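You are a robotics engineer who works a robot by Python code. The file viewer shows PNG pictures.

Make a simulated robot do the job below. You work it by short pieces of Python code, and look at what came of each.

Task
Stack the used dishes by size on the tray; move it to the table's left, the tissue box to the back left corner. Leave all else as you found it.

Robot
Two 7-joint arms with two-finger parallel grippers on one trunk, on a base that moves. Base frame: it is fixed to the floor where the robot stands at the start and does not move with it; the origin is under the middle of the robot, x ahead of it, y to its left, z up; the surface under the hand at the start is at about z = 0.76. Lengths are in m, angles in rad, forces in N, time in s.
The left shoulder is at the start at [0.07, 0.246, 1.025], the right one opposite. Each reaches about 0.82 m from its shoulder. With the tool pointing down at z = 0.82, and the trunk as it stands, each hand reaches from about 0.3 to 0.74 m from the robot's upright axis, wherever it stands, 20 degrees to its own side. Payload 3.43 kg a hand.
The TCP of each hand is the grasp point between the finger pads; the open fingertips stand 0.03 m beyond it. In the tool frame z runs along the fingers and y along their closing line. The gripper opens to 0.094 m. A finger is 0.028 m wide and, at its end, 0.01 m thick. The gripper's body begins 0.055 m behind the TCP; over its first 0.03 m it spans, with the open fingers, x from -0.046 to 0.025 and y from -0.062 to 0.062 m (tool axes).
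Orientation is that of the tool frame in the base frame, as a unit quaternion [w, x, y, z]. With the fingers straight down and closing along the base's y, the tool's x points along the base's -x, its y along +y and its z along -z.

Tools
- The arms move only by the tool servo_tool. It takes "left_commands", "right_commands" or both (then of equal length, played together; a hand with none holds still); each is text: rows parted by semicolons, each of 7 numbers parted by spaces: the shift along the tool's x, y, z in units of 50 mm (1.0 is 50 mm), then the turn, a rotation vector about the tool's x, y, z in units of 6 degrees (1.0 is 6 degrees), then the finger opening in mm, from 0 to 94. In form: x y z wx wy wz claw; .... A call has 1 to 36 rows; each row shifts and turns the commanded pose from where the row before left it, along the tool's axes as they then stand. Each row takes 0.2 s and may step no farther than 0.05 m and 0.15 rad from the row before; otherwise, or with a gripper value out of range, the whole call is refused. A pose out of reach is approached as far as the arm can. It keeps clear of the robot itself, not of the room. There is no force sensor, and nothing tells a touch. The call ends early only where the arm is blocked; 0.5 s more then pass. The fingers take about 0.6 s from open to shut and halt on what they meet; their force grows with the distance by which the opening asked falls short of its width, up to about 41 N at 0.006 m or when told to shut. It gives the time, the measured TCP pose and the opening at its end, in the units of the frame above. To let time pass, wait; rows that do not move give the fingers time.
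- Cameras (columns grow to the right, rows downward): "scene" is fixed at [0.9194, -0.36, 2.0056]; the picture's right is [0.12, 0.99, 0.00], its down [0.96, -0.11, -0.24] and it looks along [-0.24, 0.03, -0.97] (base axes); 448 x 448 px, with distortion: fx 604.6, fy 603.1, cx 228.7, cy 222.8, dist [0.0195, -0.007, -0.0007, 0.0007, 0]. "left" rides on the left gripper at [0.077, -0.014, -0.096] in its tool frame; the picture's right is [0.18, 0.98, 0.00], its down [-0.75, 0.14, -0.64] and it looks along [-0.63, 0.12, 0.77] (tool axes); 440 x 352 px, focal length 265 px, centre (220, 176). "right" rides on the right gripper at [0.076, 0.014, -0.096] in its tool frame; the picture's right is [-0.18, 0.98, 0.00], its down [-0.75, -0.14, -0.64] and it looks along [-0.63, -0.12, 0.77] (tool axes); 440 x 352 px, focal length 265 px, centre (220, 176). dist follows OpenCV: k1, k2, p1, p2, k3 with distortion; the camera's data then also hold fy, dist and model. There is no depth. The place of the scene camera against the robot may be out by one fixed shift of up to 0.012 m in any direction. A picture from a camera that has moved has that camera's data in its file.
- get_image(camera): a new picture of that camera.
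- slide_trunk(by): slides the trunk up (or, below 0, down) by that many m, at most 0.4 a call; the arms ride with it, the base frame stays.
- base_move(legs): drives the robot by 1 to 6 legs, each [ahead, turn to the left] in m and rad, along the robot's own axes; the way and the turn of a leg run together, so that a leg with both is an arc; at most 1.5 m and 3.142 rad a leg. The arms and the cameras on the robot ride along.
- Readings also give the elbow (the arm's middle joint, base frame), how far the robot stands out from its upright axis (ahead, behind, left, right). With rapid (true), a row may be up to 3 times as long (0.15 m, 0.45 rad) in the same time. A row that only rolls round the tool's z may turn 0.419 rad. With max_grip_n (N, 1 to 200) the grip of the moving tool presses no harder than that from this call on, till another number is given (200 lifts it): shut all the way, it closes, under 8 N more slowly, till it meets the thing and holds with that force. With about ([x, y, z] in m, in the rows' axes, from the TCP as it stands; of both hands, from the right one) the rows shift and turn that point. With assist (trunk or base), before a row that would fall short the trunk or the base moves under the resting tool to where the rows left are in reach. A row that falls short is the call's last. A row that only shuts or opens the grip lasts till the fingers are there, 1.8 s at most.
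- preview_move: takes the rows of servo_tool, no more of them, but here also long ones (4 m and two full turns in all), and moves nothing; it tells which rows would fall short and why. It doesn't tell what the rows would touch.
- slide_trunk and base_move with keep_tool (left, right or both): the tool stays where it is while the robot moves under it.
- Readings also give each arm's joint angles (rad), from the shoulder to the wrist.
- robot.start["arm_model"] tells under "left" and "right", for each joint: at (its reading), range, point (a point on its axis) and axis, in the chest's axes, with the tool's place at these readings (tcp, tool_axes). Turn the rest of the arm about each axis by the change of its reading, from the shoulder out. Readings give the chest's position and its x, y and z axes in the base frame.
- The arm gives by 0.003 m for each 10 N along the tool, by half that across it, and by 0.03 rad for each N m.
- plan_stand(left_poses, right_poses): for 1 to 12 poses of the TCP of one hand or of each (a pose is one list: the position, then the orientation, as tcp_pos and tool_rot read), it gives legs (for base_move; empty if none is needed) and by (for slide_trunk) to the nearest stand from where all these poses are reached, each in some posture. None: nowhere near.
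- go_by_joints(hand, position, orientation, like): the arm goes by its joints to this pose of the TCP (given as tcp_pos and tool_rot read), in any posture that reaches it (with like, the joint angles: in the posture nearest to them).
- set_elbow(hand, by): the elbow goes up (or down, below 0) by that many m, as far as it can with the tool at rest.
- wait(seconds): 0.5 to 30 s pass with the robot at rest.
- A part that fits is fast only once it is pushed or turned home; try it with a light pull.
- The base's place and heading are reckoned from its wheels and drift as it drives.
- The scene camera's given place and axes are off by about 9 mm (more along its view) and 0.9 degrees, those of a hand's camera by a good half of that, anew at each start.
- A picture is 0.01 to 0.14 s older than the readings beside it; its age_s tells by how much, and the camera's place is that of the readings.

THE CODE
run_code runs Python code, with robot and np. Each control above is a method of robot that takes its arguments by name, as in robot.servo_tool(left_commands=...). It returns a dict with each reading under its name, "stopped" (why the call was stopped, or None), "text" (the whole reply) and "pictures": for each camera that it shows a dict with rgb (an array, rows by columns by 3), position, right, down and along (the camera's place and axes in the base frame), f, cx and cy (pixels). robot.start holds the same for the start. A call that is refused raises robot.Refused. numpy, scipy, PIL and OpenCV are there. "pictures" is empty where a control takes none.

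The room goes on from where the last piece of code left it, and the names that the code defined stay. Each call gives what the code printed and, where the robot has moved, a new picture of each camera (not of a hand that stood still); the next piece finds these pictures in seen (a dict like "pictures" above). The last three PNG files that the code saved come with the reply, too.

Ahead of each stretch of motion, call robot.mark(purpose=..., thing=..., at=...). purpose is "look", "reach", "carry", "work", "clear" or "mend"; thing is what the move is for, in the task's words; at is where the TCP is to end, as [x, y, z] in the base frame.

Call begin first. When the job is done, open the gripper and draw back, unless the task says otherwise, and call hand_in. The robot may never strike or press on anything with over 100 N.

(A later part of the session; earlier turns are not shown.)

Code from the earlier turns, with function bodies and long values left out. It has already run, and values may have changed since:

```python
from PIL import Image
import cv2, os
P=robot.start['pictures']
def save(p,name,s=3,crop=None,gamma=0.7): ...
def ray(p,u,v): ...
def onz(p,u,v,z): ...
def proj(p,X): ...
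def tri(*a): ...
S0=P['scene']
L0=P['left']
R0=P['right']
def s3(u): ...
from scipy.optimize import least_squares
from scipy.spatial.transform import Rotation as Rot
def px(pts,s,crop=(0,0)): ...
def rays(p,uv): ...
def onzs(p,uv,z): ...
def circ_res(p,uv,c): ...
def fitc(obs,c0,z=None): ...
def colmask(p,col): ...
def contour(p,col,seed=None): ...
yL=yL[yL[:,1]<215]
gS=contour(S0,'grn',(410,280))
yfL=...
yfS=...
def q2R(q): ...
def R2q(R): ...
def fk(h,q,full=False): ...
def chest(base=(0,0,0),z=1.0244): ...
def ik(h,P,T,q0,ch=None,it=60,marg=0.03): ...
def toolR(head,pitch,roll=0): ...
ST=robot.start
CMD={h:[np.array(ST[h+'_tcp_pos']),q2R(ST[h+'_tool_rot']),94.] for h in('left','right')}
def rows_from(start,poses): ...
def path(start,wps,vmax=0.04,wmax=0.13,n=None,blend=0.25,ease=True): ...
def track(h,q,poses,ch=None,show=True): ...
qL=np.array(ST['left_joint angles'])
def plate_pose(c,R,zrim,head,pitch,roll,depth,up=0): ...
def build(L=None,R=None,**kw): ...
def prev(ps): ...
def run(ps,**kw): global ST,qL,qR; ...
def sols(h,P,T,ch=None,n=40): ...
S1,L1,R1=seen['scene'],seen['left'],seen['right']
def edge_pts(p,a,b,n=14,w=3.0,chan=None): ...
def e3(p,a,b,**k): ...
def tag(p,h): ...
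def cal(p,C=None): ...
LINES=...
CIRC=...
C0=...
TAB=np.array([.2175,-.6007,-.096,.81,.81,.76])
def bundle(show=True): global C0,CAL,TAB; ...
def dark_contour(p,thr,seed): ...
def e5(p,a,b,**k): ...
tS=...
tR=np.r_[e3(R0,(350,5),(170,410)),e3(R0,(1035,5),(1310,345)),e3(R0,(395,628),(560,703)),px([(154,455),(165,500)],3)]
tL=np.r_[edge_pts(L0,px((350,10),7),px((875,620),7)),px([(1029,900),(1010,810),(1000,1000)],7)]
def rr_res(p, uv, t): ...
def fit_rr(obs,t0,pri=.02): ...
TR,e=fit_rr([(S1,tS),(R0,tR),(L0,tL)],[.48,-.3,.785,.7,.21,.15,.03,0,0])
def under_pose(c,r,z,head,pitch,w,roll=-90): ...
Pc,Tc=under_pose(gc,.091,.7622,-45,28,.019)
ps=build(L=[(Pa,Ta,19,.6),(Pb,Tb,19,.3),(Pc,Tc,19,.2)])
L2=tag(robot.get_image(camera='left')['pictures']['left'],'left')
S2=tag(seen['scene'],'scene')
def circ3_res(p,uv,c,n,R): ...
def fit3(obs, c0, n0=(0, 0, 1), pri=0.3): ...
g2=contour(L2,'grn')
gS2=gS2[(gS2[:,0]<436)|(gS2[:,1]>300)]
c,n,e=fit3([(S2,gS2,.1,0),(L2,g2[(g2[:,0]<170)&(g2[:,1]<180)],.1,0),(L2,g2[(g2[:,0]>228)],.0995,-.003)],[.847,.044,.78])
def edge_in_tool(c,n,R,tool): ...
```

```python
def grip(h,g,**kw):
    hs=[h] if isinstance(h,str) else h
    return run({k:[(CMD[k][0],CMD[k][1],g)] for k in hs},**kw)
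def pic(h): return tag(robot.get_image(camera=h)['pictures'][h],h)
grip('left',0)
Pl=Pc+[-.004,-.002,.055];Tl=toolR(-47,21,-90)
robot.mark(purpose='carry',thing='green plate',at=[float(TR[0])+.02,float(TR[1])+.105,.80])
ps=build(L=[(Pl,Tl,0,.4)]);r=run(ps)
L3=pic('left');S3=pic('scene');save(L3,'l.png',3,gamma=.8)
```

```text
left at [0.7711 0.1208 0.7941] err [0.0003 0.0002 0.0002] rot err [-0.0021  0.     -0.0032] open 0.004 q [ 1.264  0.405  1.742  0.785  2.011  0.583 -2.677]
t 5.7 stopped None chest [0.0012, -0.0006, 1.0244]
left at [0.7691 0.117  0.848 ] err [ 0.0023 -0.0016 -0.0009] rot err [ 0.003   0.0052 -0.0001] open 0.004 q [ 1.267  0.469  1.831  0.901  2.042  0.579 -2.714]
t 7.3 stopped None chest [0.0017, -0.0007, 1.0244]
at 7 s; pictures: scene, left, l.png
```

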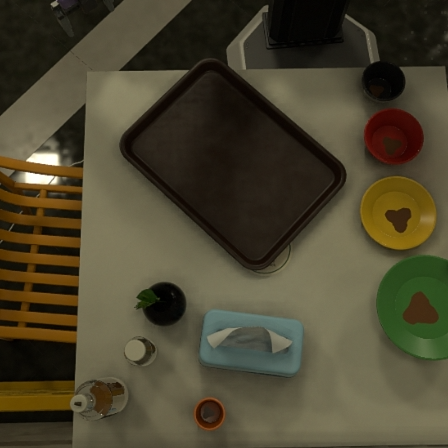

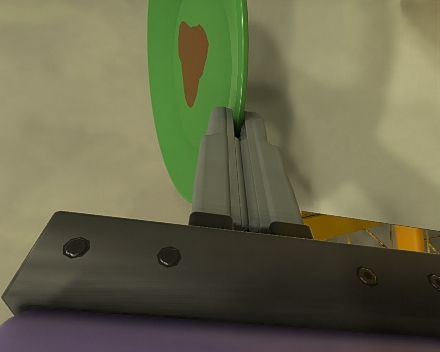

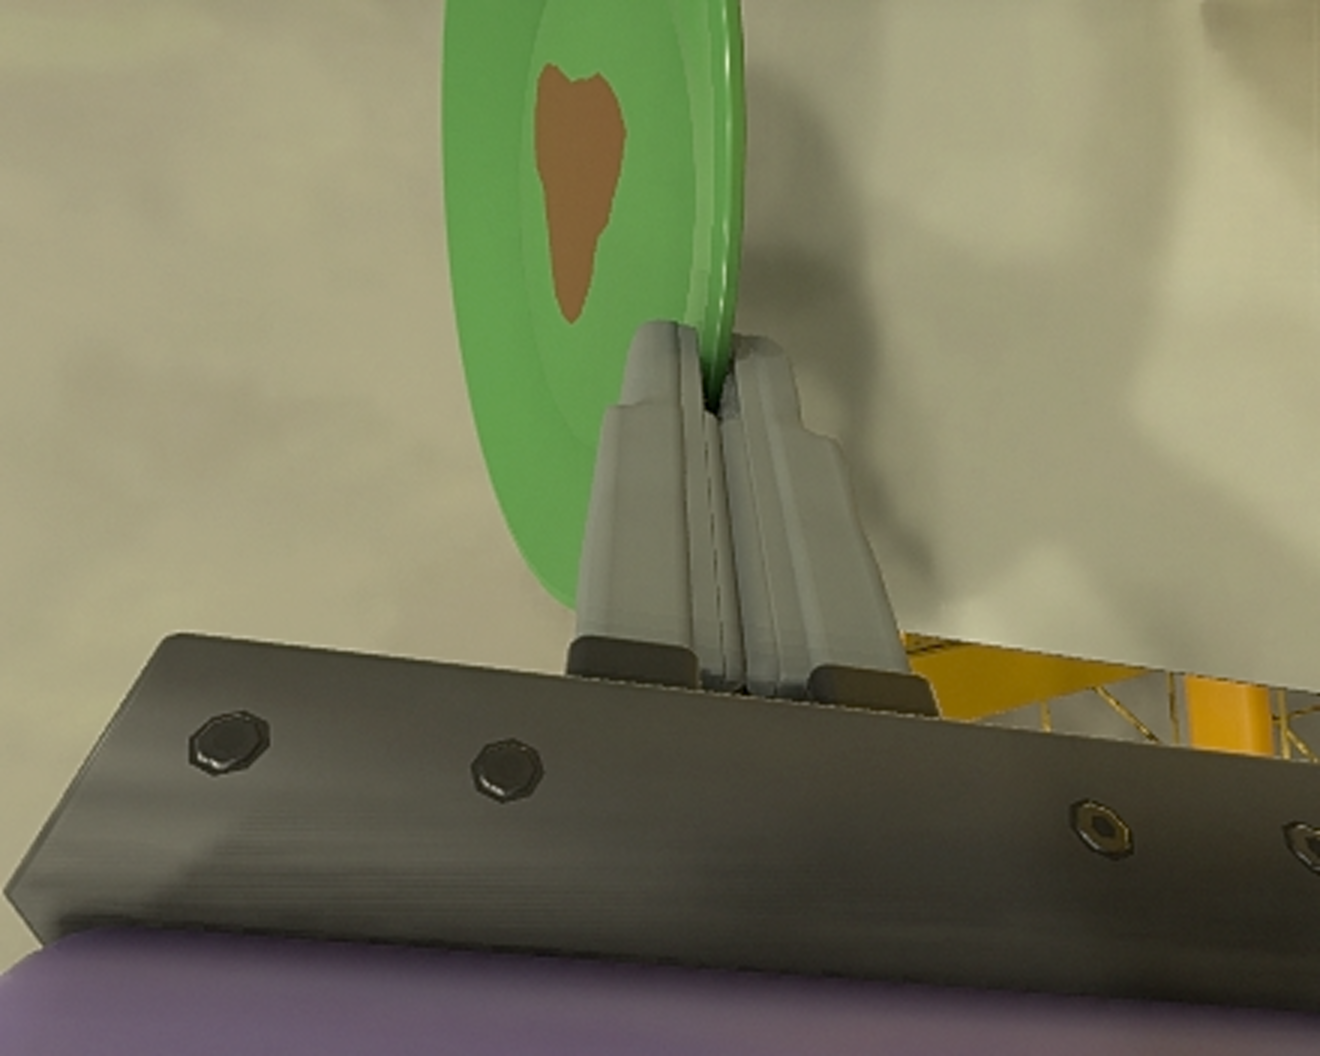

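```python
g3=contour(L3,'grn');gS3=contour(S3,'grn',(410,280));gS3=gS3[(gS3[:,0]<432)|(gS3[:,1]>305)]
c,n,e=fit3([(S3,gS3,.1,0),(L3,g3[(g3[:,0]<185)&(g3[:,1]<198)],.1,0),(L3,g3[(g3[:,0]>240)&(g3[:,1]<105)],.0995,-.003)],[.847,.044,.83]);print(c,n,e)
print('rim top edge in tool',edge_in_tool(c,n,.1,L3['tool']))
P,T=L3['tool'];cin=T.T@(c-P);nin=T.T@n;print(cin,nin,np.degrees(np.arctan2(nin[2],-nin[1])))
```

```text
Traceback (most recent call last):
  File "code18", line 3, in <module>
    c,n,e=fit3([(S3,gS3,.1,0),(L3,g3[(g3[:,0]<185)&(g3[:,1]<198)],.1,0),(L3,g3[(g3[:,0]>240)&(g3[:,1]<105)],.0995,-.003)],[.847,.044,.83]);print(c,n,e)
          ~~~~^^^^^^^^^^^^^^^^^^^^^^^^^^^^^^^^^^^^^^^^^^^^^^^^^^^^^^^^^^^^^^^^^^^^^^^^^^^^^^^^^^^^^^^^^^^^^^^^^^^^^^^^^^^^^^^^^^^^^^^^^^^^
  File "code16", line 15, in fit3
    r=least_squares(f,np.r_[c0,0,0],loss='soft_l1',x_scale=.01,diff_step=None);x=r.x
  File "code16", line 14, in f
    return np.r_[np.concatenate([circ3_res(cal(p),uv,x[:3]+n*dz,n,R) for p,uv,R,dz in obs]),x[3:]/pri]
                                 ~~~~~~~~~^^^^^^^^^^^^^^^^^^^^^^^^^^
  File "code16", line 6, in circ3_res
    X=X[(X-o)@p['along']>.02];U=proj(p,X);D=np.linalg.norm(uv[:,None]-U[None],axis=2);i=D.argmin(1)
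                                                                                        ~~~~~~~~^^^
ValueError: attempt to get argmin of an empty sequence
at 7 s; pictures: none, as the robot has not moved
```

```python
def overlay(p,sets,name,s=3,crop=None,gamma=.8):
    im=p['rgb'];cr=crop or (0,0,im.shape[1],im.shape[0]);im=im[cr[1]:cr[3],cr[0]:cr[2]]
    im=cv2.resize((255*(im/255.)**gamma).astype(np.uint8),None,fx=s,fy=s,interpolation=cv2.INTER_CUBIC)
    cols=[(255,0,255),(0,255,255),(255,255,255),(255,80,0),(0,0,255)]
    for k,uv in enumerate(sets):
        for u,v in uv:
            if abs(u)<2000 and abs(v)<2000: cv2.circle(im,(int(round((u-cr[0]+.5)*s-.5)),int(round((v-cr[1]+.5)*s-.5))),1,cols[k%5],-1)
    Image.fromarray(im).save(name)
def fit3(obs,c0,n0=(0,0,1),pri=0.3):
    n0=np.array(n0,float);c0=np.array(c0,float)
    def f(x):
        n=Rot.from_rotvec([x[3],x[4],0]).apply(n0)
        return np.r_[np.concatenate([circ3_res(cal(p),uv,c0+x[:3]+n*dz,n,R) for p,uv,R,dz in obs]),x[3:]/pri]
    b=np.array([.04,.04,.04,.5,.5])
    r=least_squares(f,np.zeros(5)+1e-4,loss='soft_l1',x_scale=b,bounds=(-b,b));x=r.x
    return c0+x[:3],Rot.from_rotvec([x[3],x[4],0]).apply(n0),np.sqrt(np.mean(r.fun**2))
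def ring(c,n,R,N=90):
    n=np.array(n,float);a=np.cross(n,[.3,.9,.1]);a/=np.linalg.norm(a);b=np.cross(n,a);th=np.linspace(0,2*np.pi,N)
    return np.array(c)+R*(np.cos(th)[:,None]*a+np.sin(th)[:,None]*b)
c,n,e=fit3([(S3,gS3,.1,0),(L3,g3[(g3[:,0]<185)&(g3[:,1]<198)],.1,0),(L3,g3[(g3[:,0]>240)&(g3[:,1]<105)],.0995,-.003)],[.847,.044,.83]);print(c,n,e)
print('rim top edge in tool',edge_in_tool(c,n,.1,L3['tool']))
P,T=L3['tool'];cin=T.T@(c-P);nin=T.T@n;print(cin,nin,np.degrees(np.arctan2(nin[2],-nin[1])))
overlay(L3,[g3,proj(cal(L3),ring(c,n,.1))],'l.png')
```

```text
[0.848  0.0328 0.8481] [-0.0207  0.0373  0.9991] 0.2796535674470025
rim top edge in tool [ 0.     -0.0019  0.0159]
[-0.0002 -0.0421  0.1075] [-0.0086 -0.9156 -0.4019] -23.7001102223543
at 7 s; pictures: l.png
```

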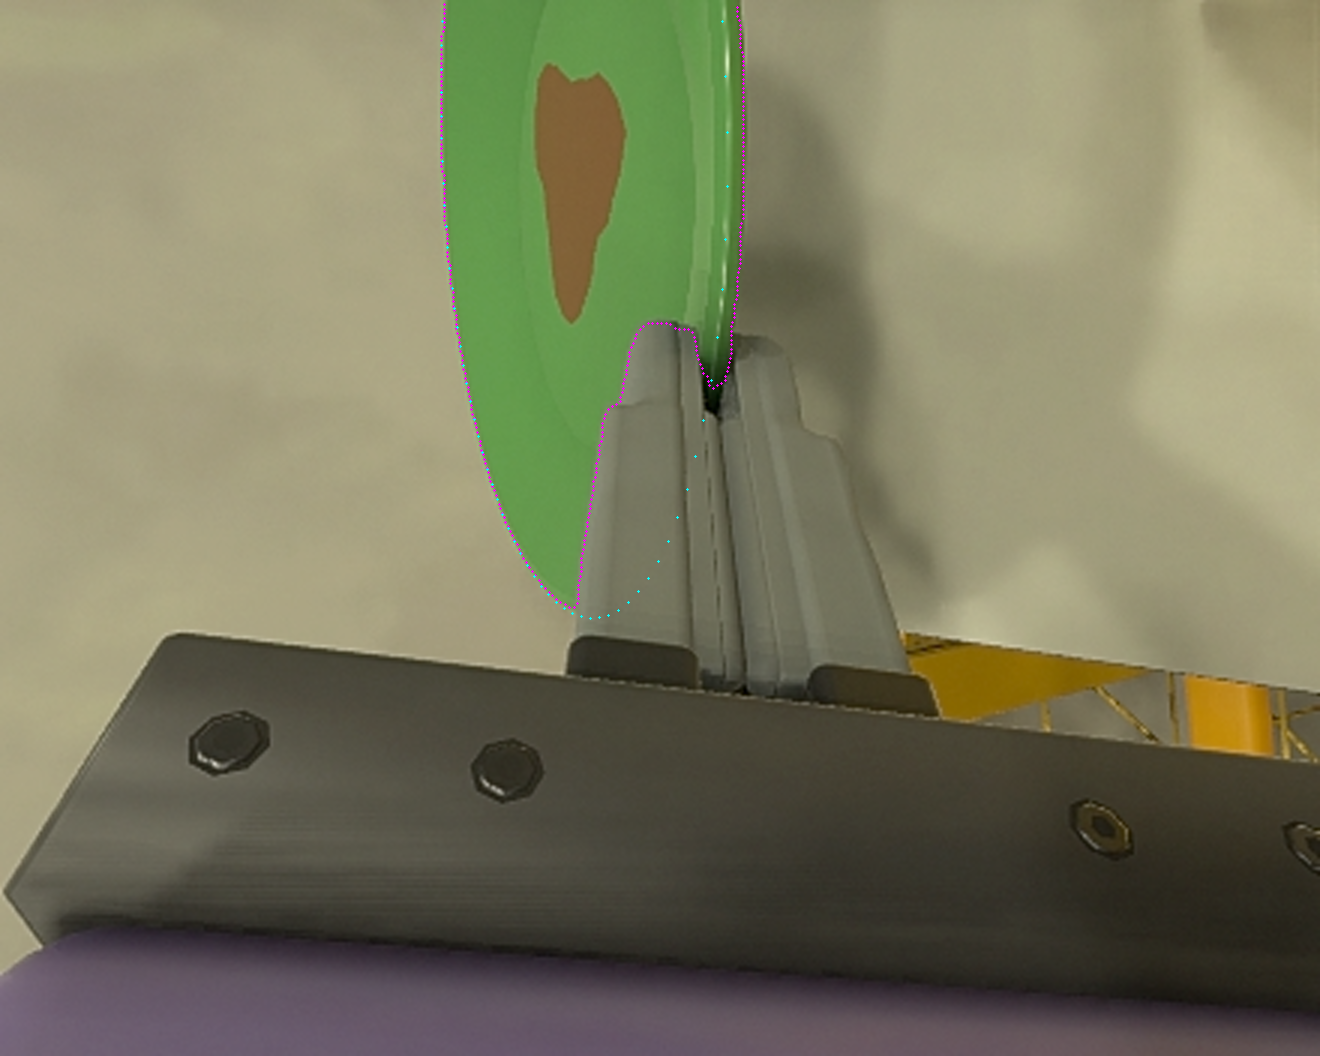

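```python
eA=np.array([np.cos(TR[3]),np.sin(TR[3]),0]);eB=np.array([-eA[1],eA[0],0])
ctr=np.array([TR[0],TR[1],0])-.003*eB
Tp=toolR(-99,28,-90);Pp=ctr-Tp@cin;Pp[2]=.7995;print(Pp)
ps=build(L=[(np.array([.63,-.06,.865]),toolR(-75,23,-90),0,.8),(Pp+[0,0,.05],toolR(-99,25,-90),0,.8),(Pp+[0,0,.022],Tp,0,.4)])
r=prev({'left':ps['left']+[(Pp,Tp,0),(Pp-Tp[:,2]*.04,Tp,16)]})
if 'every row' in r['text']:
    robot.mark(purpose='carry',thing='green plate',at=Pp.tolist())
    r=run(ps);L4=pic('left');S4=pic('scene');save(L4,'l.png',3,gamma=.7)
```

```text
[ 0.5118 -0.1904  0.7995]
every row is in reach
left at [ 0.5132 -0.1912  0.8235] err [ 0.0014 -0.0008  0.002 ] rot err [-0.0032  0.0005 -0.0018] open 0.004 q [ 1.269  0.117  1.66   1.173  1.963  0.894 -2.927]
t 11.1 stopped None chest [-0.0001, 0.0007, 1.0269]
at 11 s; pictures: scene, left, l.png
```

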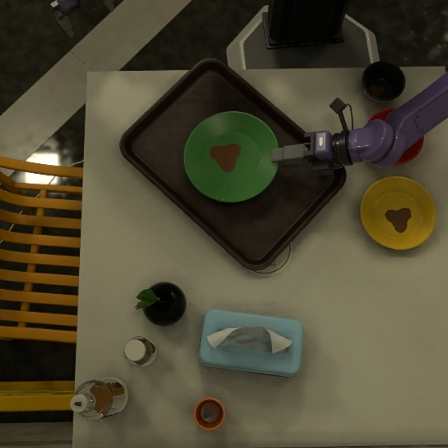

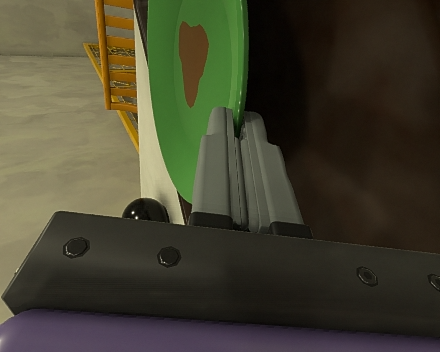

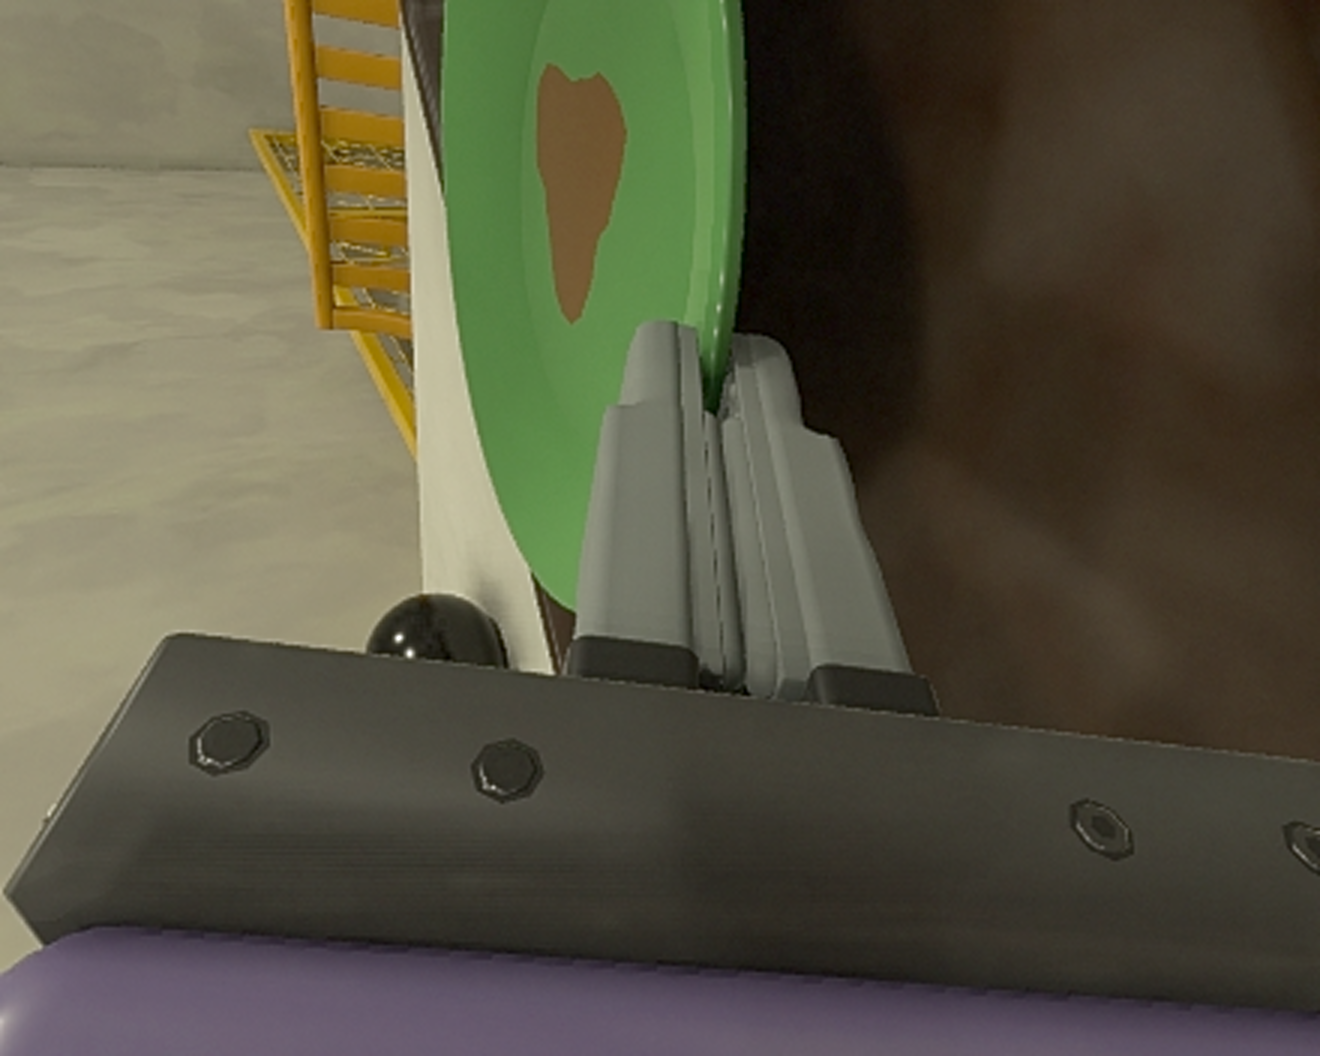

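```python
L4c=cal(L4)
for uv in px([(533,572),(555,668),(402,10),(440,180)],3):
    o,d=ray(L4c,*uv);t=(-.146-(o-TR[:3])@eB)/(d@eB);X=o+t*d;print(X,(X-TR[:3])@eA)
for uv in px([(403,100),(415,440),(423,585)],3):
    o,d=ray(L4c,*uv);ev=np.array([-np.sin(TAB[2]),np.cos(TAB[2]),0]);t=-((o-[TAB[0],TAB[1],0])@ev)/(d@ev);print('table edge',o+t*d)
ps=build(L=[(Pp,Tp,0,.25)]);r=run(ps)
L5=pic('left');S5=pic('scene')
g3=contour(L5,'grn');gS3=contour(S5,'grn',(205,150));gS3=gS3[(gS3[:,0]<268)]
c,n,e=fit3([(S5,gS3,.1,0),(L5,g3[(g3[:,0]<185)&(g3[:,1]<198)],.1,0),(L5,g3[(g3[:,0]>240)&(g3[:,1]<105)],.0995,-.003)],[.49,-.3,.79]);print(c,n,e)
P,T=L5['tool'];print(T.T@(c-P),T.T@n)
```

```text
[ 0.6483 -0.3594  0.7821] 0.08004135481186618
[ 0.6791 -0.3327  0.7823] 0.1208697258963564
[ 0.4564 -0.5255  0.7823] -0.17373902938648772
[ 0.5165 -0.4735  0.7829] -0.09422473952246137
table edge [ 0.5008 -0.624   0.7606]
table edge [ 0.7249 -0.6441  0.7619]
table edge [ 0.8665 -0.6568  0.7603]
left at [ 0.5121 -0.1917  0.8009] err [ 0.0003 -0.0013  0.0014] rot err [-0.0034 -0.0022 -0.0025] open 0.0002 q [ 1.255  0.105  1.621  1.14   2.018  0.871 -2.981]
t 12.3 stopped None chest [-0.0003, -0.0013, 1.0249]
[ 0.4846 -0.3305  0.7831] [ 0.0042 -0.0122  0.9999] 0.31254562316776957
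[ 0.0051 -0.0503  0.1334] [-0.0088 -0.8896 -0.4567]
at 12 s; pictures: scene, left
```

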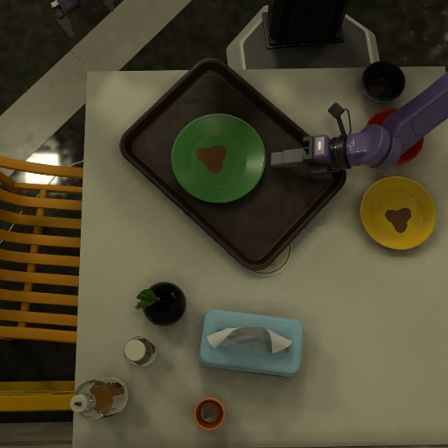

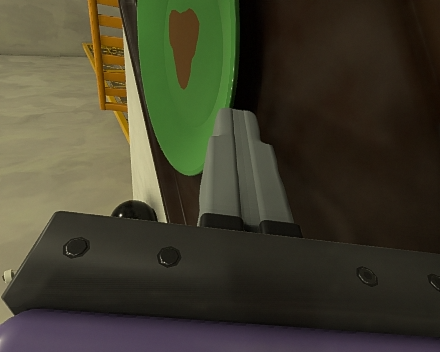

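```python
GREEN=c.copy()
yc=C0['yel'][:2].copy()
Pa,Ta=under_pose(yc,.112,.775,-65,28,.019)
print(Pa)
P0=CMD['left'][0]
ps=build(L=[(P0-Tp[:,2]*.02+[0,0,.03],toolR(-96,28,-90),8,.8),(np.array([.56,-.03,.86]),toolR(-82,28,-90),19),(Pa+[0,.0,.045],Ta,19),(Pa,Ta,19,.6)])
track('left',qL,ps['left']);r=prev(ps)
if 'every row' in r['text']:
    robot.mark(purpose='reach',thing='yellow plate',at=Pa.tolist())
    r=run(ps);L6=pic('left');S6=pic('scene');save(L6,'l.png',3,gamma=.8)
```

```text
[0.5899 0.1457 0.8067]
left err 0.0001 q [ 1.1994  0.9974  1.689   1.6413  2.0964  0.6367 -2.8013] elbow [0.2406 0.4736 0.9618]
every row is in reach
left at [0.5904 0.1457 0.8087] err [ 0.0005 -0.      0.002 ] rot err [-0.0007 -0.0023  0.0026] open 0.0179 q [ 1.169  0.997  1.726  1.642  2.068  0.646 -2.793]
t 15.3 stopped None chest [0.0012, -0.0001, 1.0269]
at 15 s; pictures: scene, left, l.png
```

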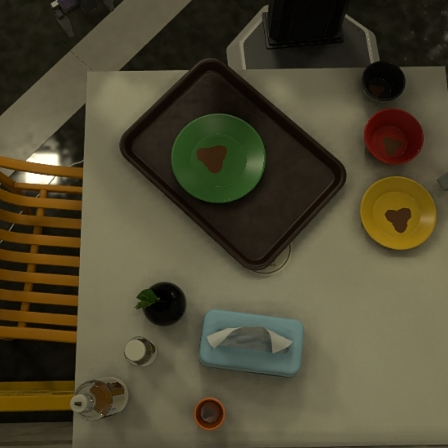

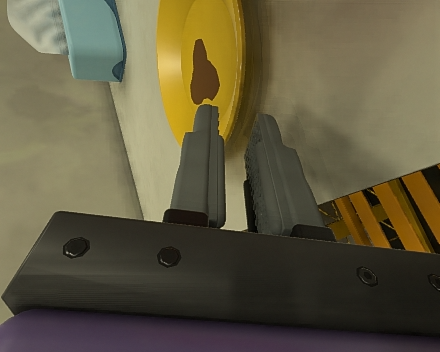

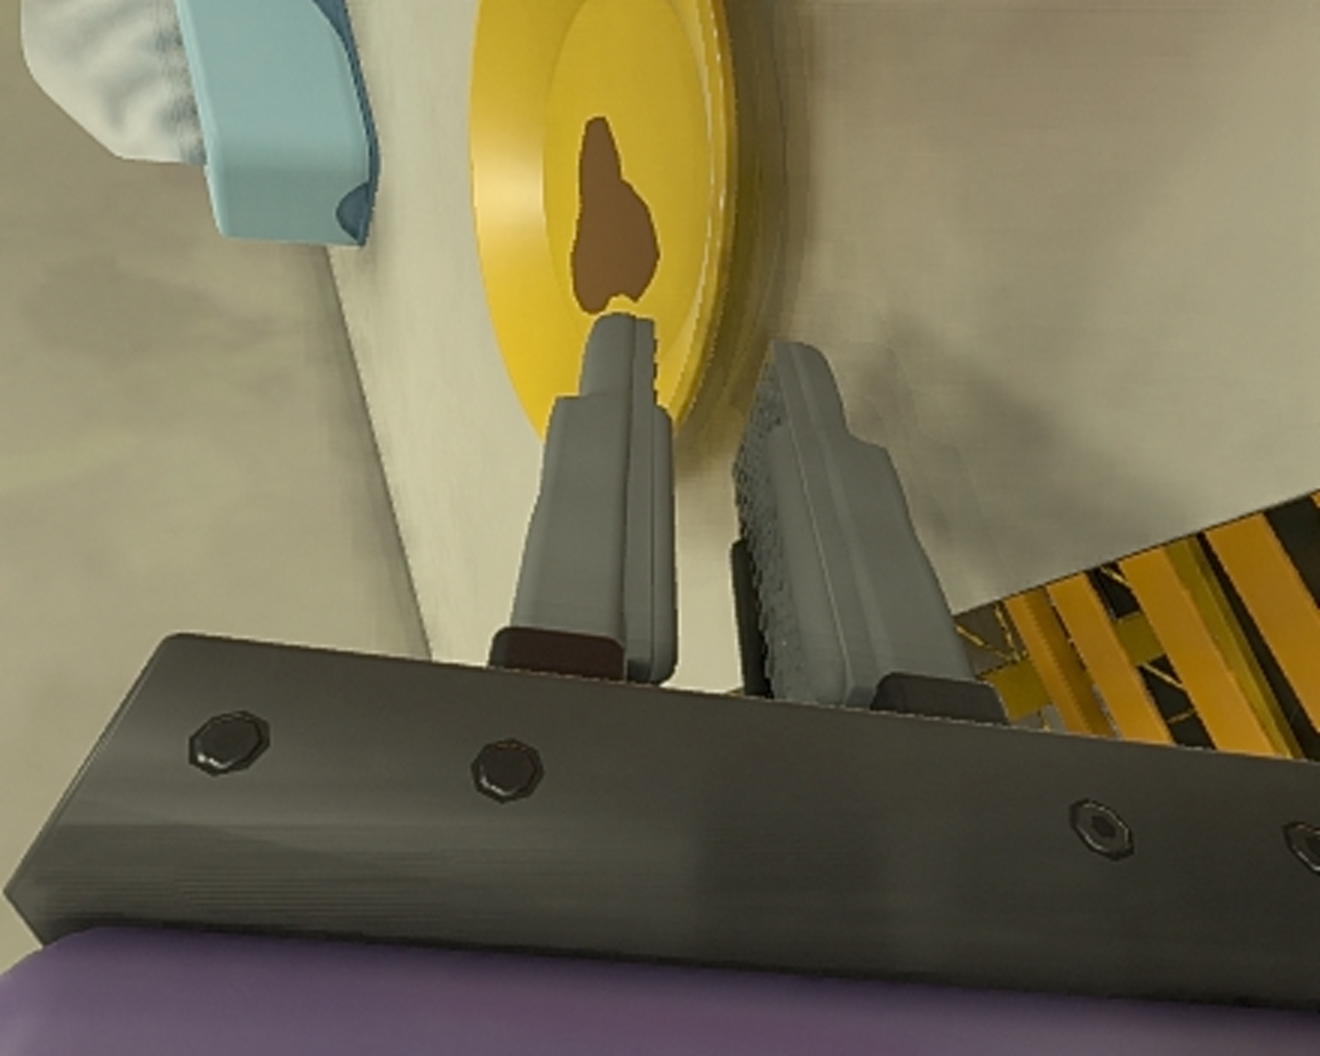

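```python
y6=contour(L6,'yel',(190,60))
ytop=np.r_[y6[(y6[:,0]<181)&(y6[:,1]<143)],px([(712,25),(722,110),(725,190),(718,280),(700,360)],3)]
yS6=contour(S6,'yel',(398,200))
CIRC['yel']=[(S6,yS6),(L0,yL),(L6,ytop)]
LINES+= [(L6,e3(L6,(970,607),(1310,492)),'L'),(L6,e3(L6,(330,260),(428,650)),'B')]
bundle()
c=C0['yel'];overlay(L6,[y6,proj(cal(L6),ring(c[:3],[0,0,1],c[3],300)),proj(cal(L6),ring(c[:3]-[0,0,.004],[0,0,1],c[3],300))],'l.png',7,(140,0,290,160))
```

```text
{'scene': array([-0.0004,  0.0042,  0.0046, -0.0115,  0.0024, -0.0051]), 'left': array([-0.0067,  0.0024,  0.0048, -0.0045,  0.0025,  0.0057]), 'right': array([0.002 , 0.0007, 0.0021, 0.0007, 0.003 , 0.0033])} 
table [ 0.245  -0.6004 -0.094   0.7965  0.8034  0.759 ] [0.0015 0.001  0.0023 0.0032 0.0015 0.0008] tip [0.0136 0.001  0.0299]
yel [0.6485 0.0302 0.7757 0.08  ] [0.0013 0.0007 0.0007 0.0005]
yelf [0.6484 0.0303 0.762  0.0508] [0.0014 0.0007 0.0014 0.0005]
red [0.4864 0.043  0.7971 0.0627] [0.0011 0.0007 0.0018 0.0006]
redf [0.4864 0.0429 0.7628 0.0381] [0.0011 0.0008 0.0024 0.0005]
grn [0.8516 0.0446 0.7766 0.1001] [0.0016 0.001  0.001  0.0007]
grnf [0.8515 0.0447 0.7613 0.0612] [0.0016 0.001  0.0011 0.0005]
{'prior': 0.81, 'line0': 0.12, 'line1': 0.09, 'line2': 0.09, 'line3': 0.35, 'line4': 0.17, 'line5': 0.23, 'line6': 0.61, 'line7': 0.2, 'line8': 0.27, 'yel0': 0.12, 'yel1': 0.13, 'yel2': 6.38, 'yelc': 0.14, 'yelf0': 0.35, 'yelf1': 0.36, 'red0': 0.12, 'red1': 0.08, 'redc': 0.07, 'redf0': 0.34, 'redf1': 0.4, 'grn0': 0.06, 'grn1': 0.12, 'grnc': 0.17, 'grnf0': 0.32, 'grnf1': 0.56, 'tips': 1.72}
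at 15 s; pictures: l.png
```

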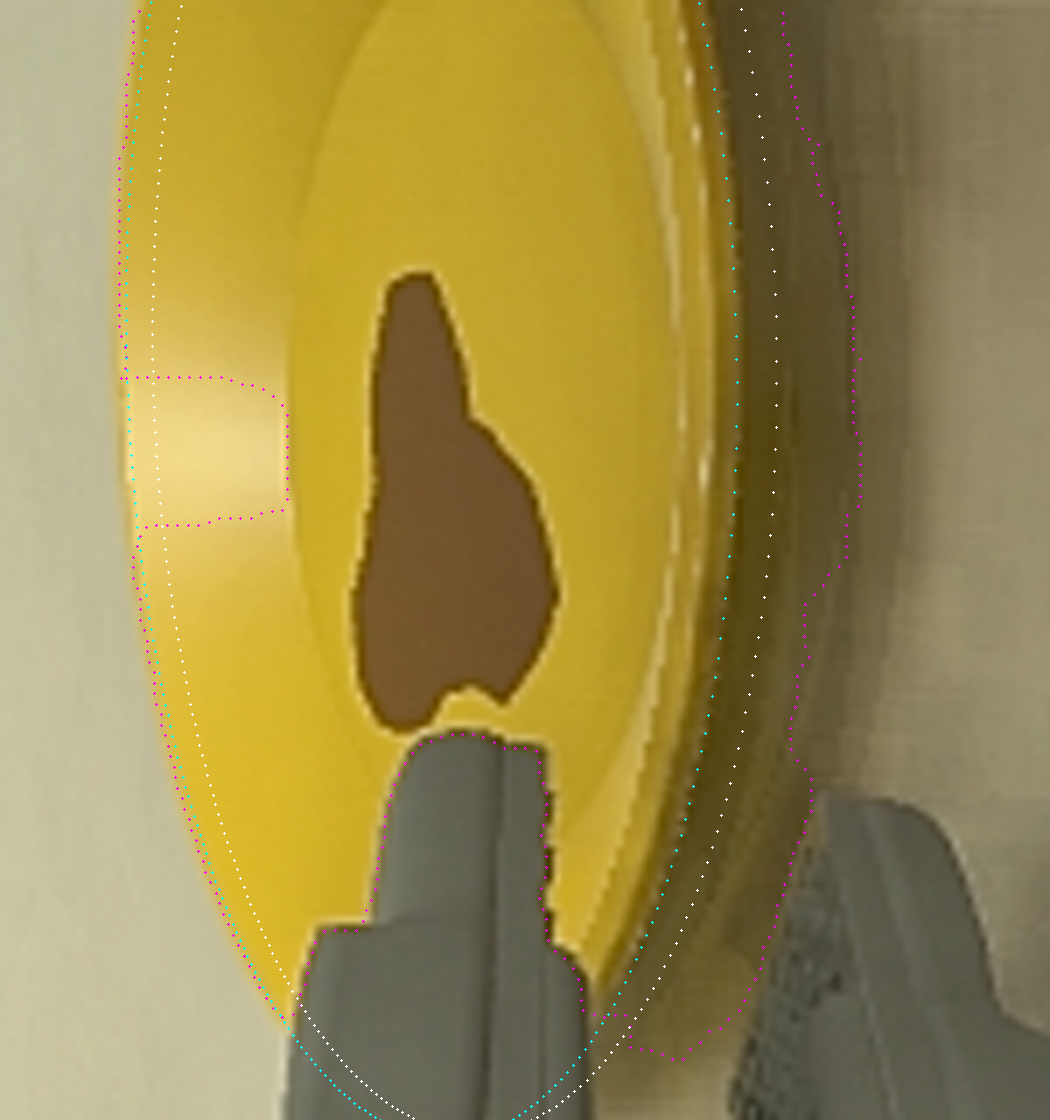

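```python
m=(y6[:,0]<181)&(y6[:,1]<143)&~((y6[:,1]>51)&(y6[:,1]<77))
CIRC['yel']=[(S6,yS6),(L0,yL),(L6,np.r_[y6[m],px([(712,25),(722,110),(725,190),(718,280),(700,360)],3)])]
CIRC['yelf']=[(S0,yfS),(L0,yfL),(L6,px([(375,8),(320,130),(292,300),(292,450),(310,600),(345,710),(580,8),(635,110),(668,280)],7,(140,0)))]
bundle()
```

```text
{'scene': array([ 0.0023,  0.0018,  0.0067, -0.0125,  0.0006, -0.0068]), 'left': array([-0.0063,  0.0025,  0.0055, -0.0022,  0.0007,  0.0051]), 'right': array([0.002 , 0.0006, 0.0025, 0.0006, 0.0035, 0.0028])} 
table [ 0.2451 -0.6003 -0.0923  0.799   0.8025  0.759 ] [0.0015 0.001  0.0022 0.0031 0.0014 0.0008] tip [0.0136 0.0008 0.0299]
yel [0.6466 0.0296 0.7774 0.0795] [0.0012 0.0006 0.0006 0.0004]
yelf [0.6464 0.0296 0.7626 0.0502] [0.0012 0.0006 0.0006 0.0004]
red [0.4856 0.0423 0.7984 0.0621] [0.0011 0.0007 0.0017 0.0005]
redf [0.4856 0.0422 0.7645 0.0377] [0.0011 0.0007 0.0022 0.0005]
grn [0.8497 0.0448 0.7776 0.0996] [0.0015 0.001  0.0009 0.0007]
grnf [0.8496 0.0449 0.7625 0.0608] [0.0015 0.0009 0.001  0.0005]
{'prior': 0.81, 'line0': 0.12, 'line1': 0.1, 'line2': 0.17, 'line3': 0.34, 'line4': 0.21, 'line5': 0.2, 'line6': 0.62, 'line7': 0.26, 'line8': 0.21, 'yel0': 0.14, 'yel1': 0.16, 'yel2': 0.31, 'yelc': 0.27, 'yelf0': 0.42, 'yelf1': 0.4, 'yelf2': 0.99, 'red0': 0.1, 'red1': 0.08, 'redc': 0.08, 'redf0': 0.33, 'redf1': 0.39, 'grn0': 0.06, 'grn1': 0.13, 'grnc': 0.2, 'grnf0': 0.25, 'grnf1': 0.52, 'tips': 1.71}
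at 15 s; pictures: none, as the robot has not moved
```

```python
def sync(*hs):
    for h in hs or('left','right'): CMD[h]=[np.array(ST[h+'_tcp_pos']),q2R(ST[h+'_tool_rot']),CMD[h][2]]
sync('left')
yc=C0['yel'][:2].copy()
Pa,Ta=under_pose(yc,.098,.763,-65,28,.019);Pb,Tb=under_pose(yc,.085,.7608,-65,28,.019);Pc,Tc=under_pose(yc,.068,.7606,-65,28,.019)
ps=build(L=[(Pa,Ta,19,.4),(Pb,Tb,19,.3),(Pc,Tc,19,.2)])
robot.mark(purpose='reach',thing='yellow plate',at=Pc.tolist())
r=run(ps);L7=pic('left');S7=pic('scene')
def yfit(L,S,c0,seedS,n0=(0,0,1),smask=None):
    y=contour(L,'yel',(190,60));hull=cv2.convexHull(y.astype(np.float32))[:,0];hull=hull[(hull[:,0]<185)&(hull[:,1]>2)]
    yS=contour(S,'yel',seedS);yS=cv2.convexHull(yS.astype(np.float32))[:,0].astype(float)
    if smask is not None: yS=yS[smask(yS)]
    c,n,e=fit3([(S,yS,.0795,0),(L,hull.astype(float),.0795,0)],c0,n0);print(c,n,e)
    print('edge in tool',edge_in_tool(c,n,.0795,L['tool']))
    overlay(L,[hull,proj(cal(L),ring(c,n,.0795,300))],'l.png',4,(100,0,330,230));return c,n
c,n=yfit(L7,S7,[.646,.03,.778],(385,215))
```

```text
left at [0.6126 0.1068 0.7918] err [ 0.002   0.0001 -0.0005] rot err [-0.0002  0.0002 -0.0014] open 0.018 q [ 1.176  0.845  1.702  1.522  2.037  0.609 -2.756]
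t 16.9 stopped None chest [0.0013, -0.0002, 1.0269]
[0.651  0.0228 0.7811] [ 0.0267 -0.0174  0.9995] 0.4424978648967655
edge in tool [0.0002 0.0015 0.0154]
at 17 s; pictures: scene, left, l.png
```

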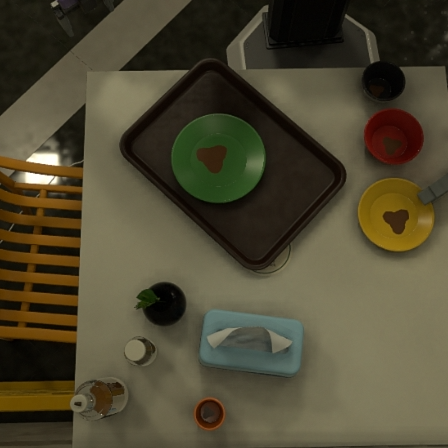

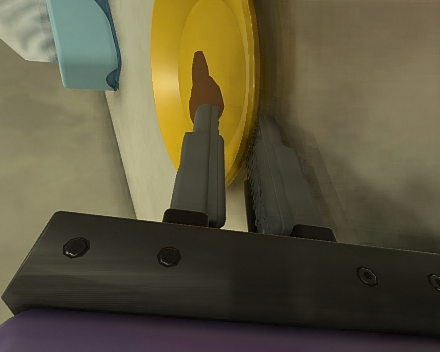

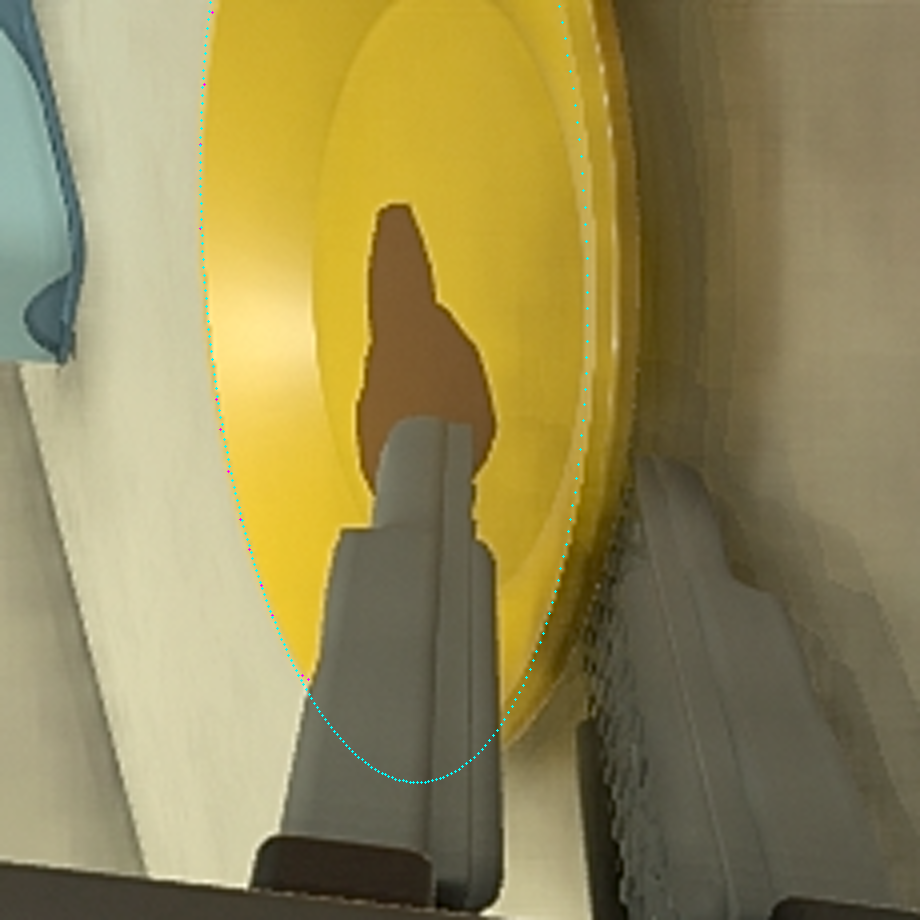

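```python
sync('left')
grip('left',0,max_grip_n=25)
Pl=CMD['left'][0]+[.002,-.01,.055];Tl=toolR(-67,25,-90)
robot.mark(purpose='carry',thing='yellow plate',at=[float(GREEN[0]),float(GREEN[1])+.09,.805])
ps=build(L=[(Pl,Tl,0,.4)]);r=run(ps)
L8=pic('left');S8=pic('scene');save(L8,'l.png',4,(100,0,330,230),gamma=.8)
```

```text
left at [0.6138 0.1059 0.7912] err [ 0.0012 -0.0009 -0.0006] rot err [ 0.0067  0.0032 -0.0011] open 0.0042 q [ 1.182  0.841  1.695  1.518  2.032  0.613 -2.747]
t 18.1 stopped None chest [0.0014, -0.0001, 1.0269]
left at [0.613  0.0961 0.8461] err [-0.0016 -0.0007 -0.0007] rot err [0.0012 0.0014 0.0012] open 0.0043 q [ 1.236  0.855  1.742  1.562  2.046  0.665 -2.731]
t 19.5 stopped None chest [0.0014, -0.0001, 1.0269]
at 19 s; pictures: scene, left, l.png
```

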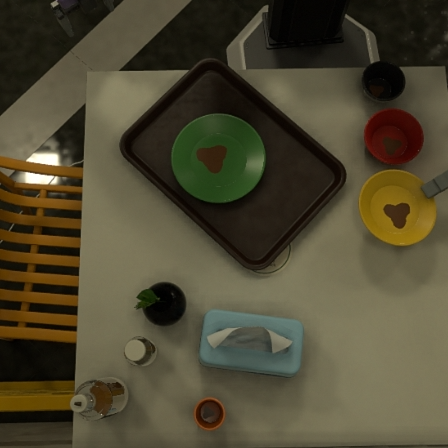

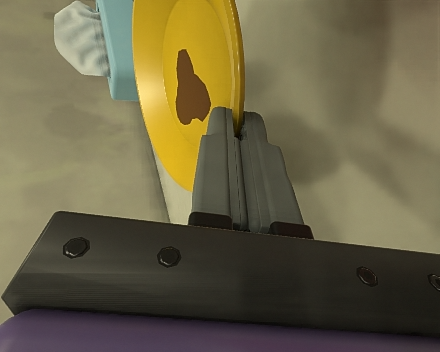

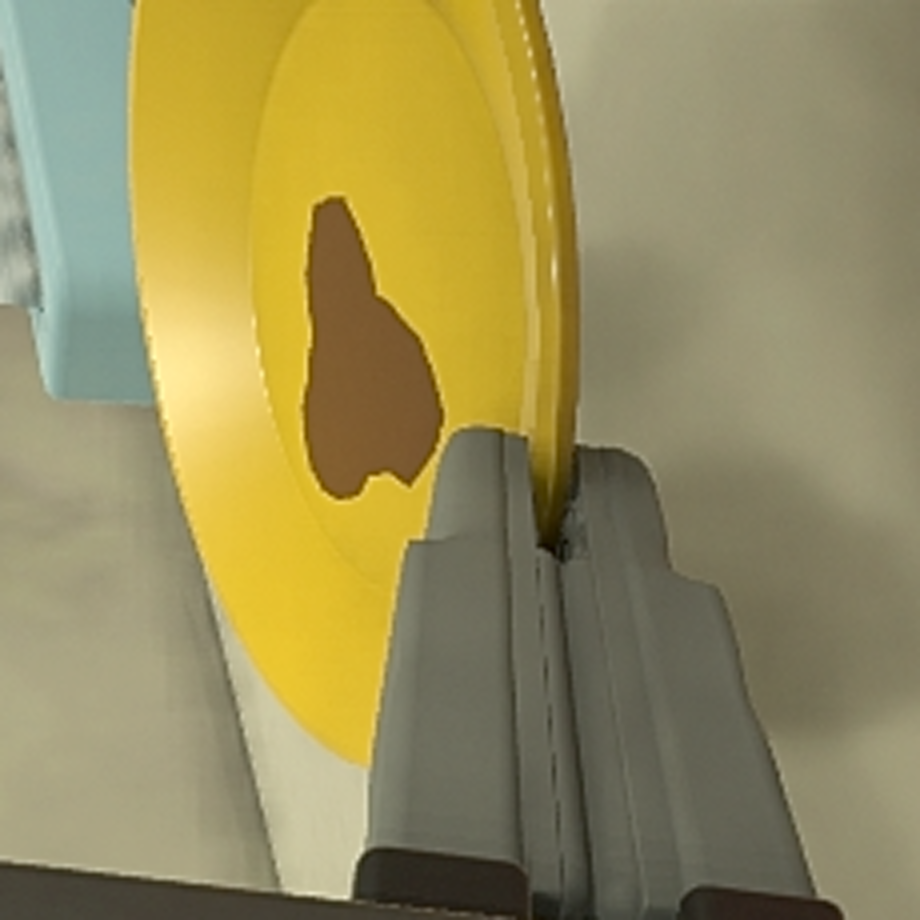

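```python
yl=px([(133,10),(129,130),(137,280),(160,430),(190,545),(235,650),(300,735),(355,765),(520,15),(540,130),(554,270)],4,(100,0))
yS8=contour(S8,'yel',(385,205));yS8=yS8[(yS8[:,0]<415)|(yS8[:,1]>205)]
c,n,e=fit3([(S8,yS8,.0795,0),(L8,yl,.0795,0)],[.65,.01,.84]);print(c,n,e,edge_in_tool(c,n,.0795,L8['tool']))
P,T=L8['tool'];cin=T.T@(c-P);nin=T.T@n;print(cin,nin,np.degrees(np.arctan2(nin[2],-nin[1])))
gT=contour(S8,'grn',(195,160))
for z in(.78,.783,.786): print(fitc([(cal(S8),gT)],[.49,-.33,.783,.1],z))
TR,e=fit_rr([(S1,tS),(R0,tR),(L0,tL)],TR);print(TR,e)
g3=contour(L5,'grn');gS3=contour(S5,'grn',(205,150));gS3=gS3[(gS3[:,0]<268)]
print(fit3([(S5,gS3,.0996,0),(L5,g3[(g3[:,0]<185)&(g3[:,1]<198)],.0996,0)],[.49,-.33,.783],pri=.01))
```

```text
[0.6509 0.0085 0.8467] [-0.0282  0.1045  0.9941] 0.4435441232134064 [0.     0.0002 0.0182]
[-0.0005 -0.0411  0.0862] [-0.0142 -0.8549 -0.5187] -31.245406849849573
(array([ 0.486 , -0.3298,  0.78  ,  0.1006]), np.float64(0.22109001070159695))
(array([ 0.4871, -0.3299,  0.783 ,  0.1004]), np.float64(0.22109001067127218))
(array([ 0.4881, -0.33  ,  0.786 ,  0.1002]), np.float64(0.22109001070293038))
[ 0.4936 -0.3011  0.7789  0.7126  0.2107  0.1531  0.0414 -0.0093  0.0103] 0.4800915866143598
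(array([ 0.4866, -0.3299,  0.7817]), array([ 0.0056, -0.0113,  0.9999]), np.float64(0.41400474983283636))
at 19 s; pictures: none, as the robot has not moved
```

```python
GREEN=np.array([.4866,-.3299,.7817])
sync('left')
Tp=toolR(-85,34,-90);Pp=GREEN+np.array([0,-.002,0])-Tp@cin;Pp[2]=.8025;print(Pp)
ps=build(L=[(np.array([.56,-.06,.857]),toolR(-76,30,-90),0,.8),(Pp+[0,.015,.04],toolR(-85,32,-90),0,.8),(Pp+[0,0,.012],Tp,0,.4),(Pp,Tp,0,.2)])
ps['left']+=[(Pp,Tp,11)]
track('left',qL,ps['left']);r=prev(ps)
if 'every row' in r['text']:
    robot.mark(purpose='carry',thing='yellow plate',at=Pp.tolist())
    r=run(ps);L9=pic('left');S9=pic('scene');save(L9,'l.png',3,gamma=.8)
```

```text
[ 0.4779 -0.2379  0.8025]
left err 0.0002 q [ 1.4375  0.041   1.391   1.3478  1.6867  0.4744 -2.0804] elbow [0.3571 0.229  0.9807]
every row is in reach
left at [ 0.4773 -0.2369  0.8044] err [-0.0006  0.001   0.0019] rot err [-0.0074  0.0027 -0.0005] open 0.011 q [ 1.471  0.045  1.36   1.363  1.74   0.44  -2.075]
t 23.3 stopped None chest [-0.0003, -0.0002, 1.0218]
at 23 s; pictures: scene, left, l.png
```

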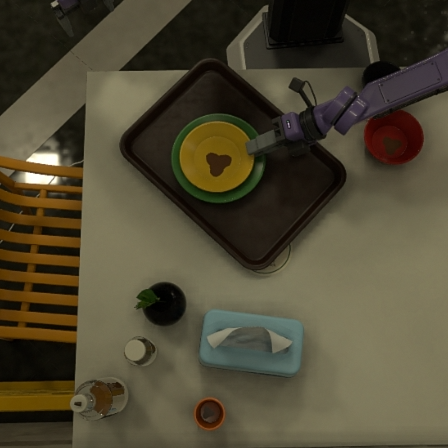

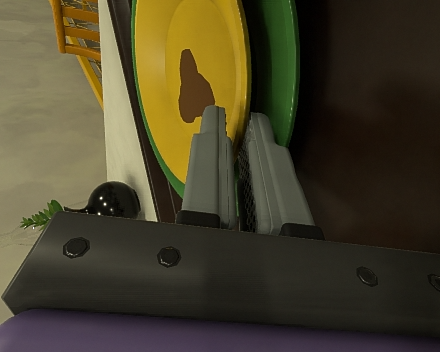

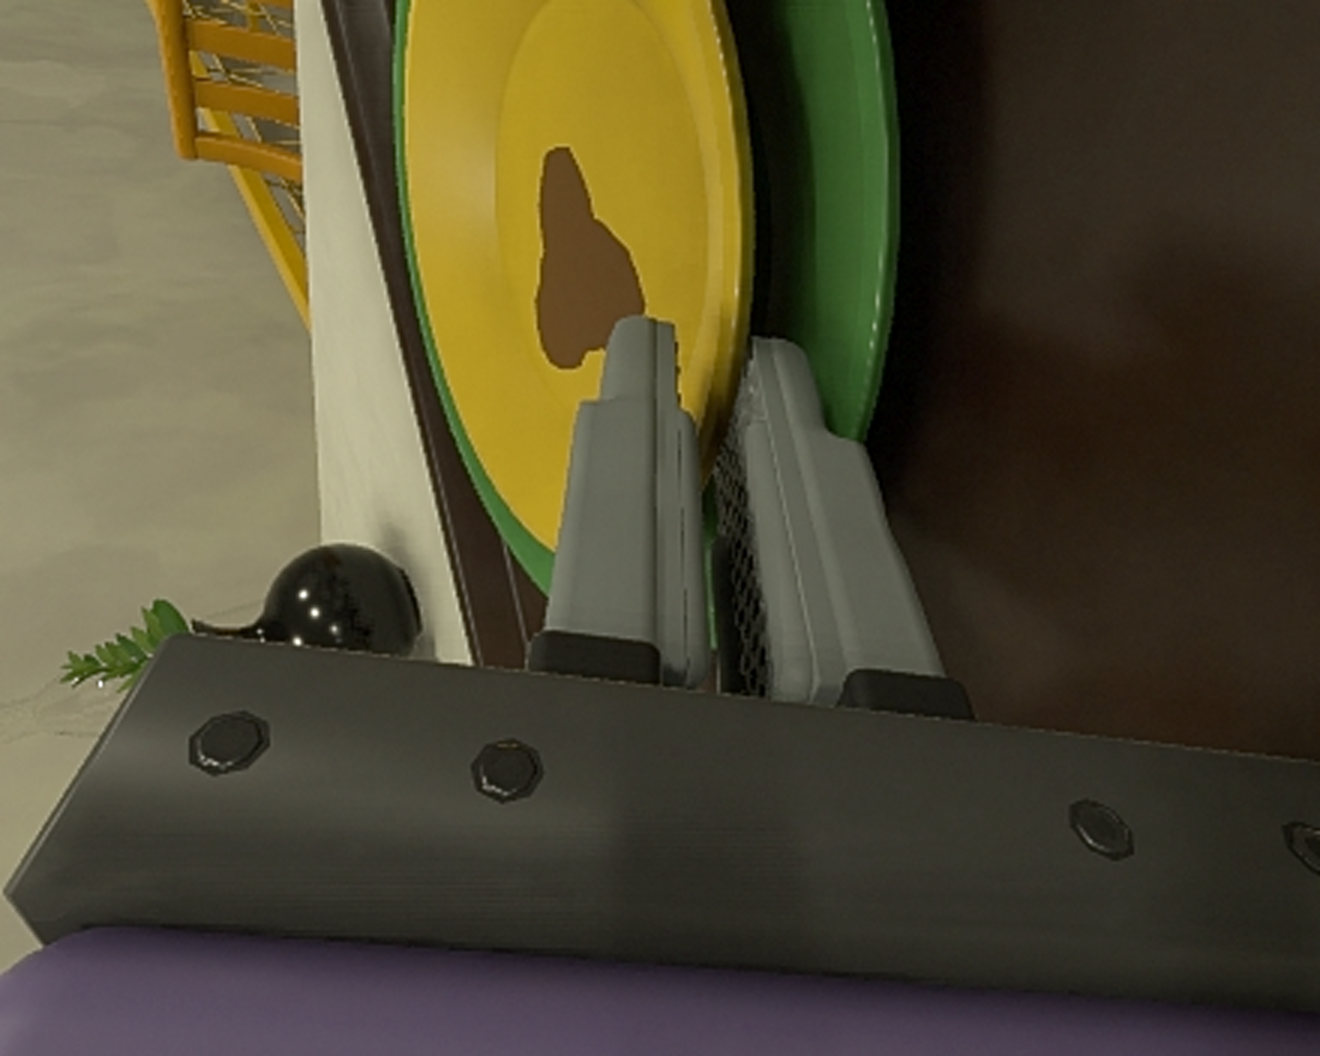

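```python
sync('left')
P0,T0,_=CMD['left']
Pw=P0-T0[:,2]*.03
robot.mark(purpose='clear',thing='yellow plate',at=Pw.tolist())
r=run(build(L=[(Pw,T0,13,.35)]))
rc=C0['red'][:2].copy()
Pr,Tr=plate_pose(rc,.0605,.798,-72,58,-90,.02);pre=Pr-Tr[:,2]*.04;print(Pr,pre)
sync('left')
ps=build(L=[(Pw+[0,.03,.04],toolR(-83,38,-90),18),(np.array([.47,.02,.875]),toolR(-76,52,-90),24),(pre+[0,0,.02],Tr,24),(pre,Tr,24,.6)])
track('left',qL,ps['left']);r=prev({'left':ps['left']+[(Pr,Tr,24)]})
if 'every row' in r['text']:
    robot.mark(purpose='reach',thing='red bowl',at=Pr.tolist())
    r=run(ps);L10=pic('left');S10=pic('scene')
    c=C0['red'];overlay(L10,[proj(cal(L10),ring(c[:3],[0,0,1],c[3],200))],'l.png')
```

```text
left at [ 0.4756 -0.2124  0.8199] err [ 0.0004 -0.0004 -0.0011] rot err [ 0.0028 -0.0016  0.0009] open 0.0134 q [ 1.511  0.133  1.365  1.464  1.733  0.456 -2.056]
t 24.9 stopped None chest [-0.0005, -0.0002, 1.0218]
[0.4653 0.1049 0.8065] [0.4587 0.125  0.8404]
left err 0.0001 q [ 1.9918  1.0323  1.0406  2.1183  1.6074  0.9164 -2.1442] elbow [0.2316 0.4818 1.0805]
every row is in reach
left at [0.4596 0.1247 0.8427] err [ 0.0009 -0.0003  0.0023] rot err [ 0.0025  0.0018 -0.0033] open 0.0228 q [ 1.993  1.026  1.042  2.117  1.607  0.92  -2.145]
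t 27.8 stopped None chest [0.0006, 0.0005, 1.0252]
at 28 s; pictures: scene, left, l.png
```

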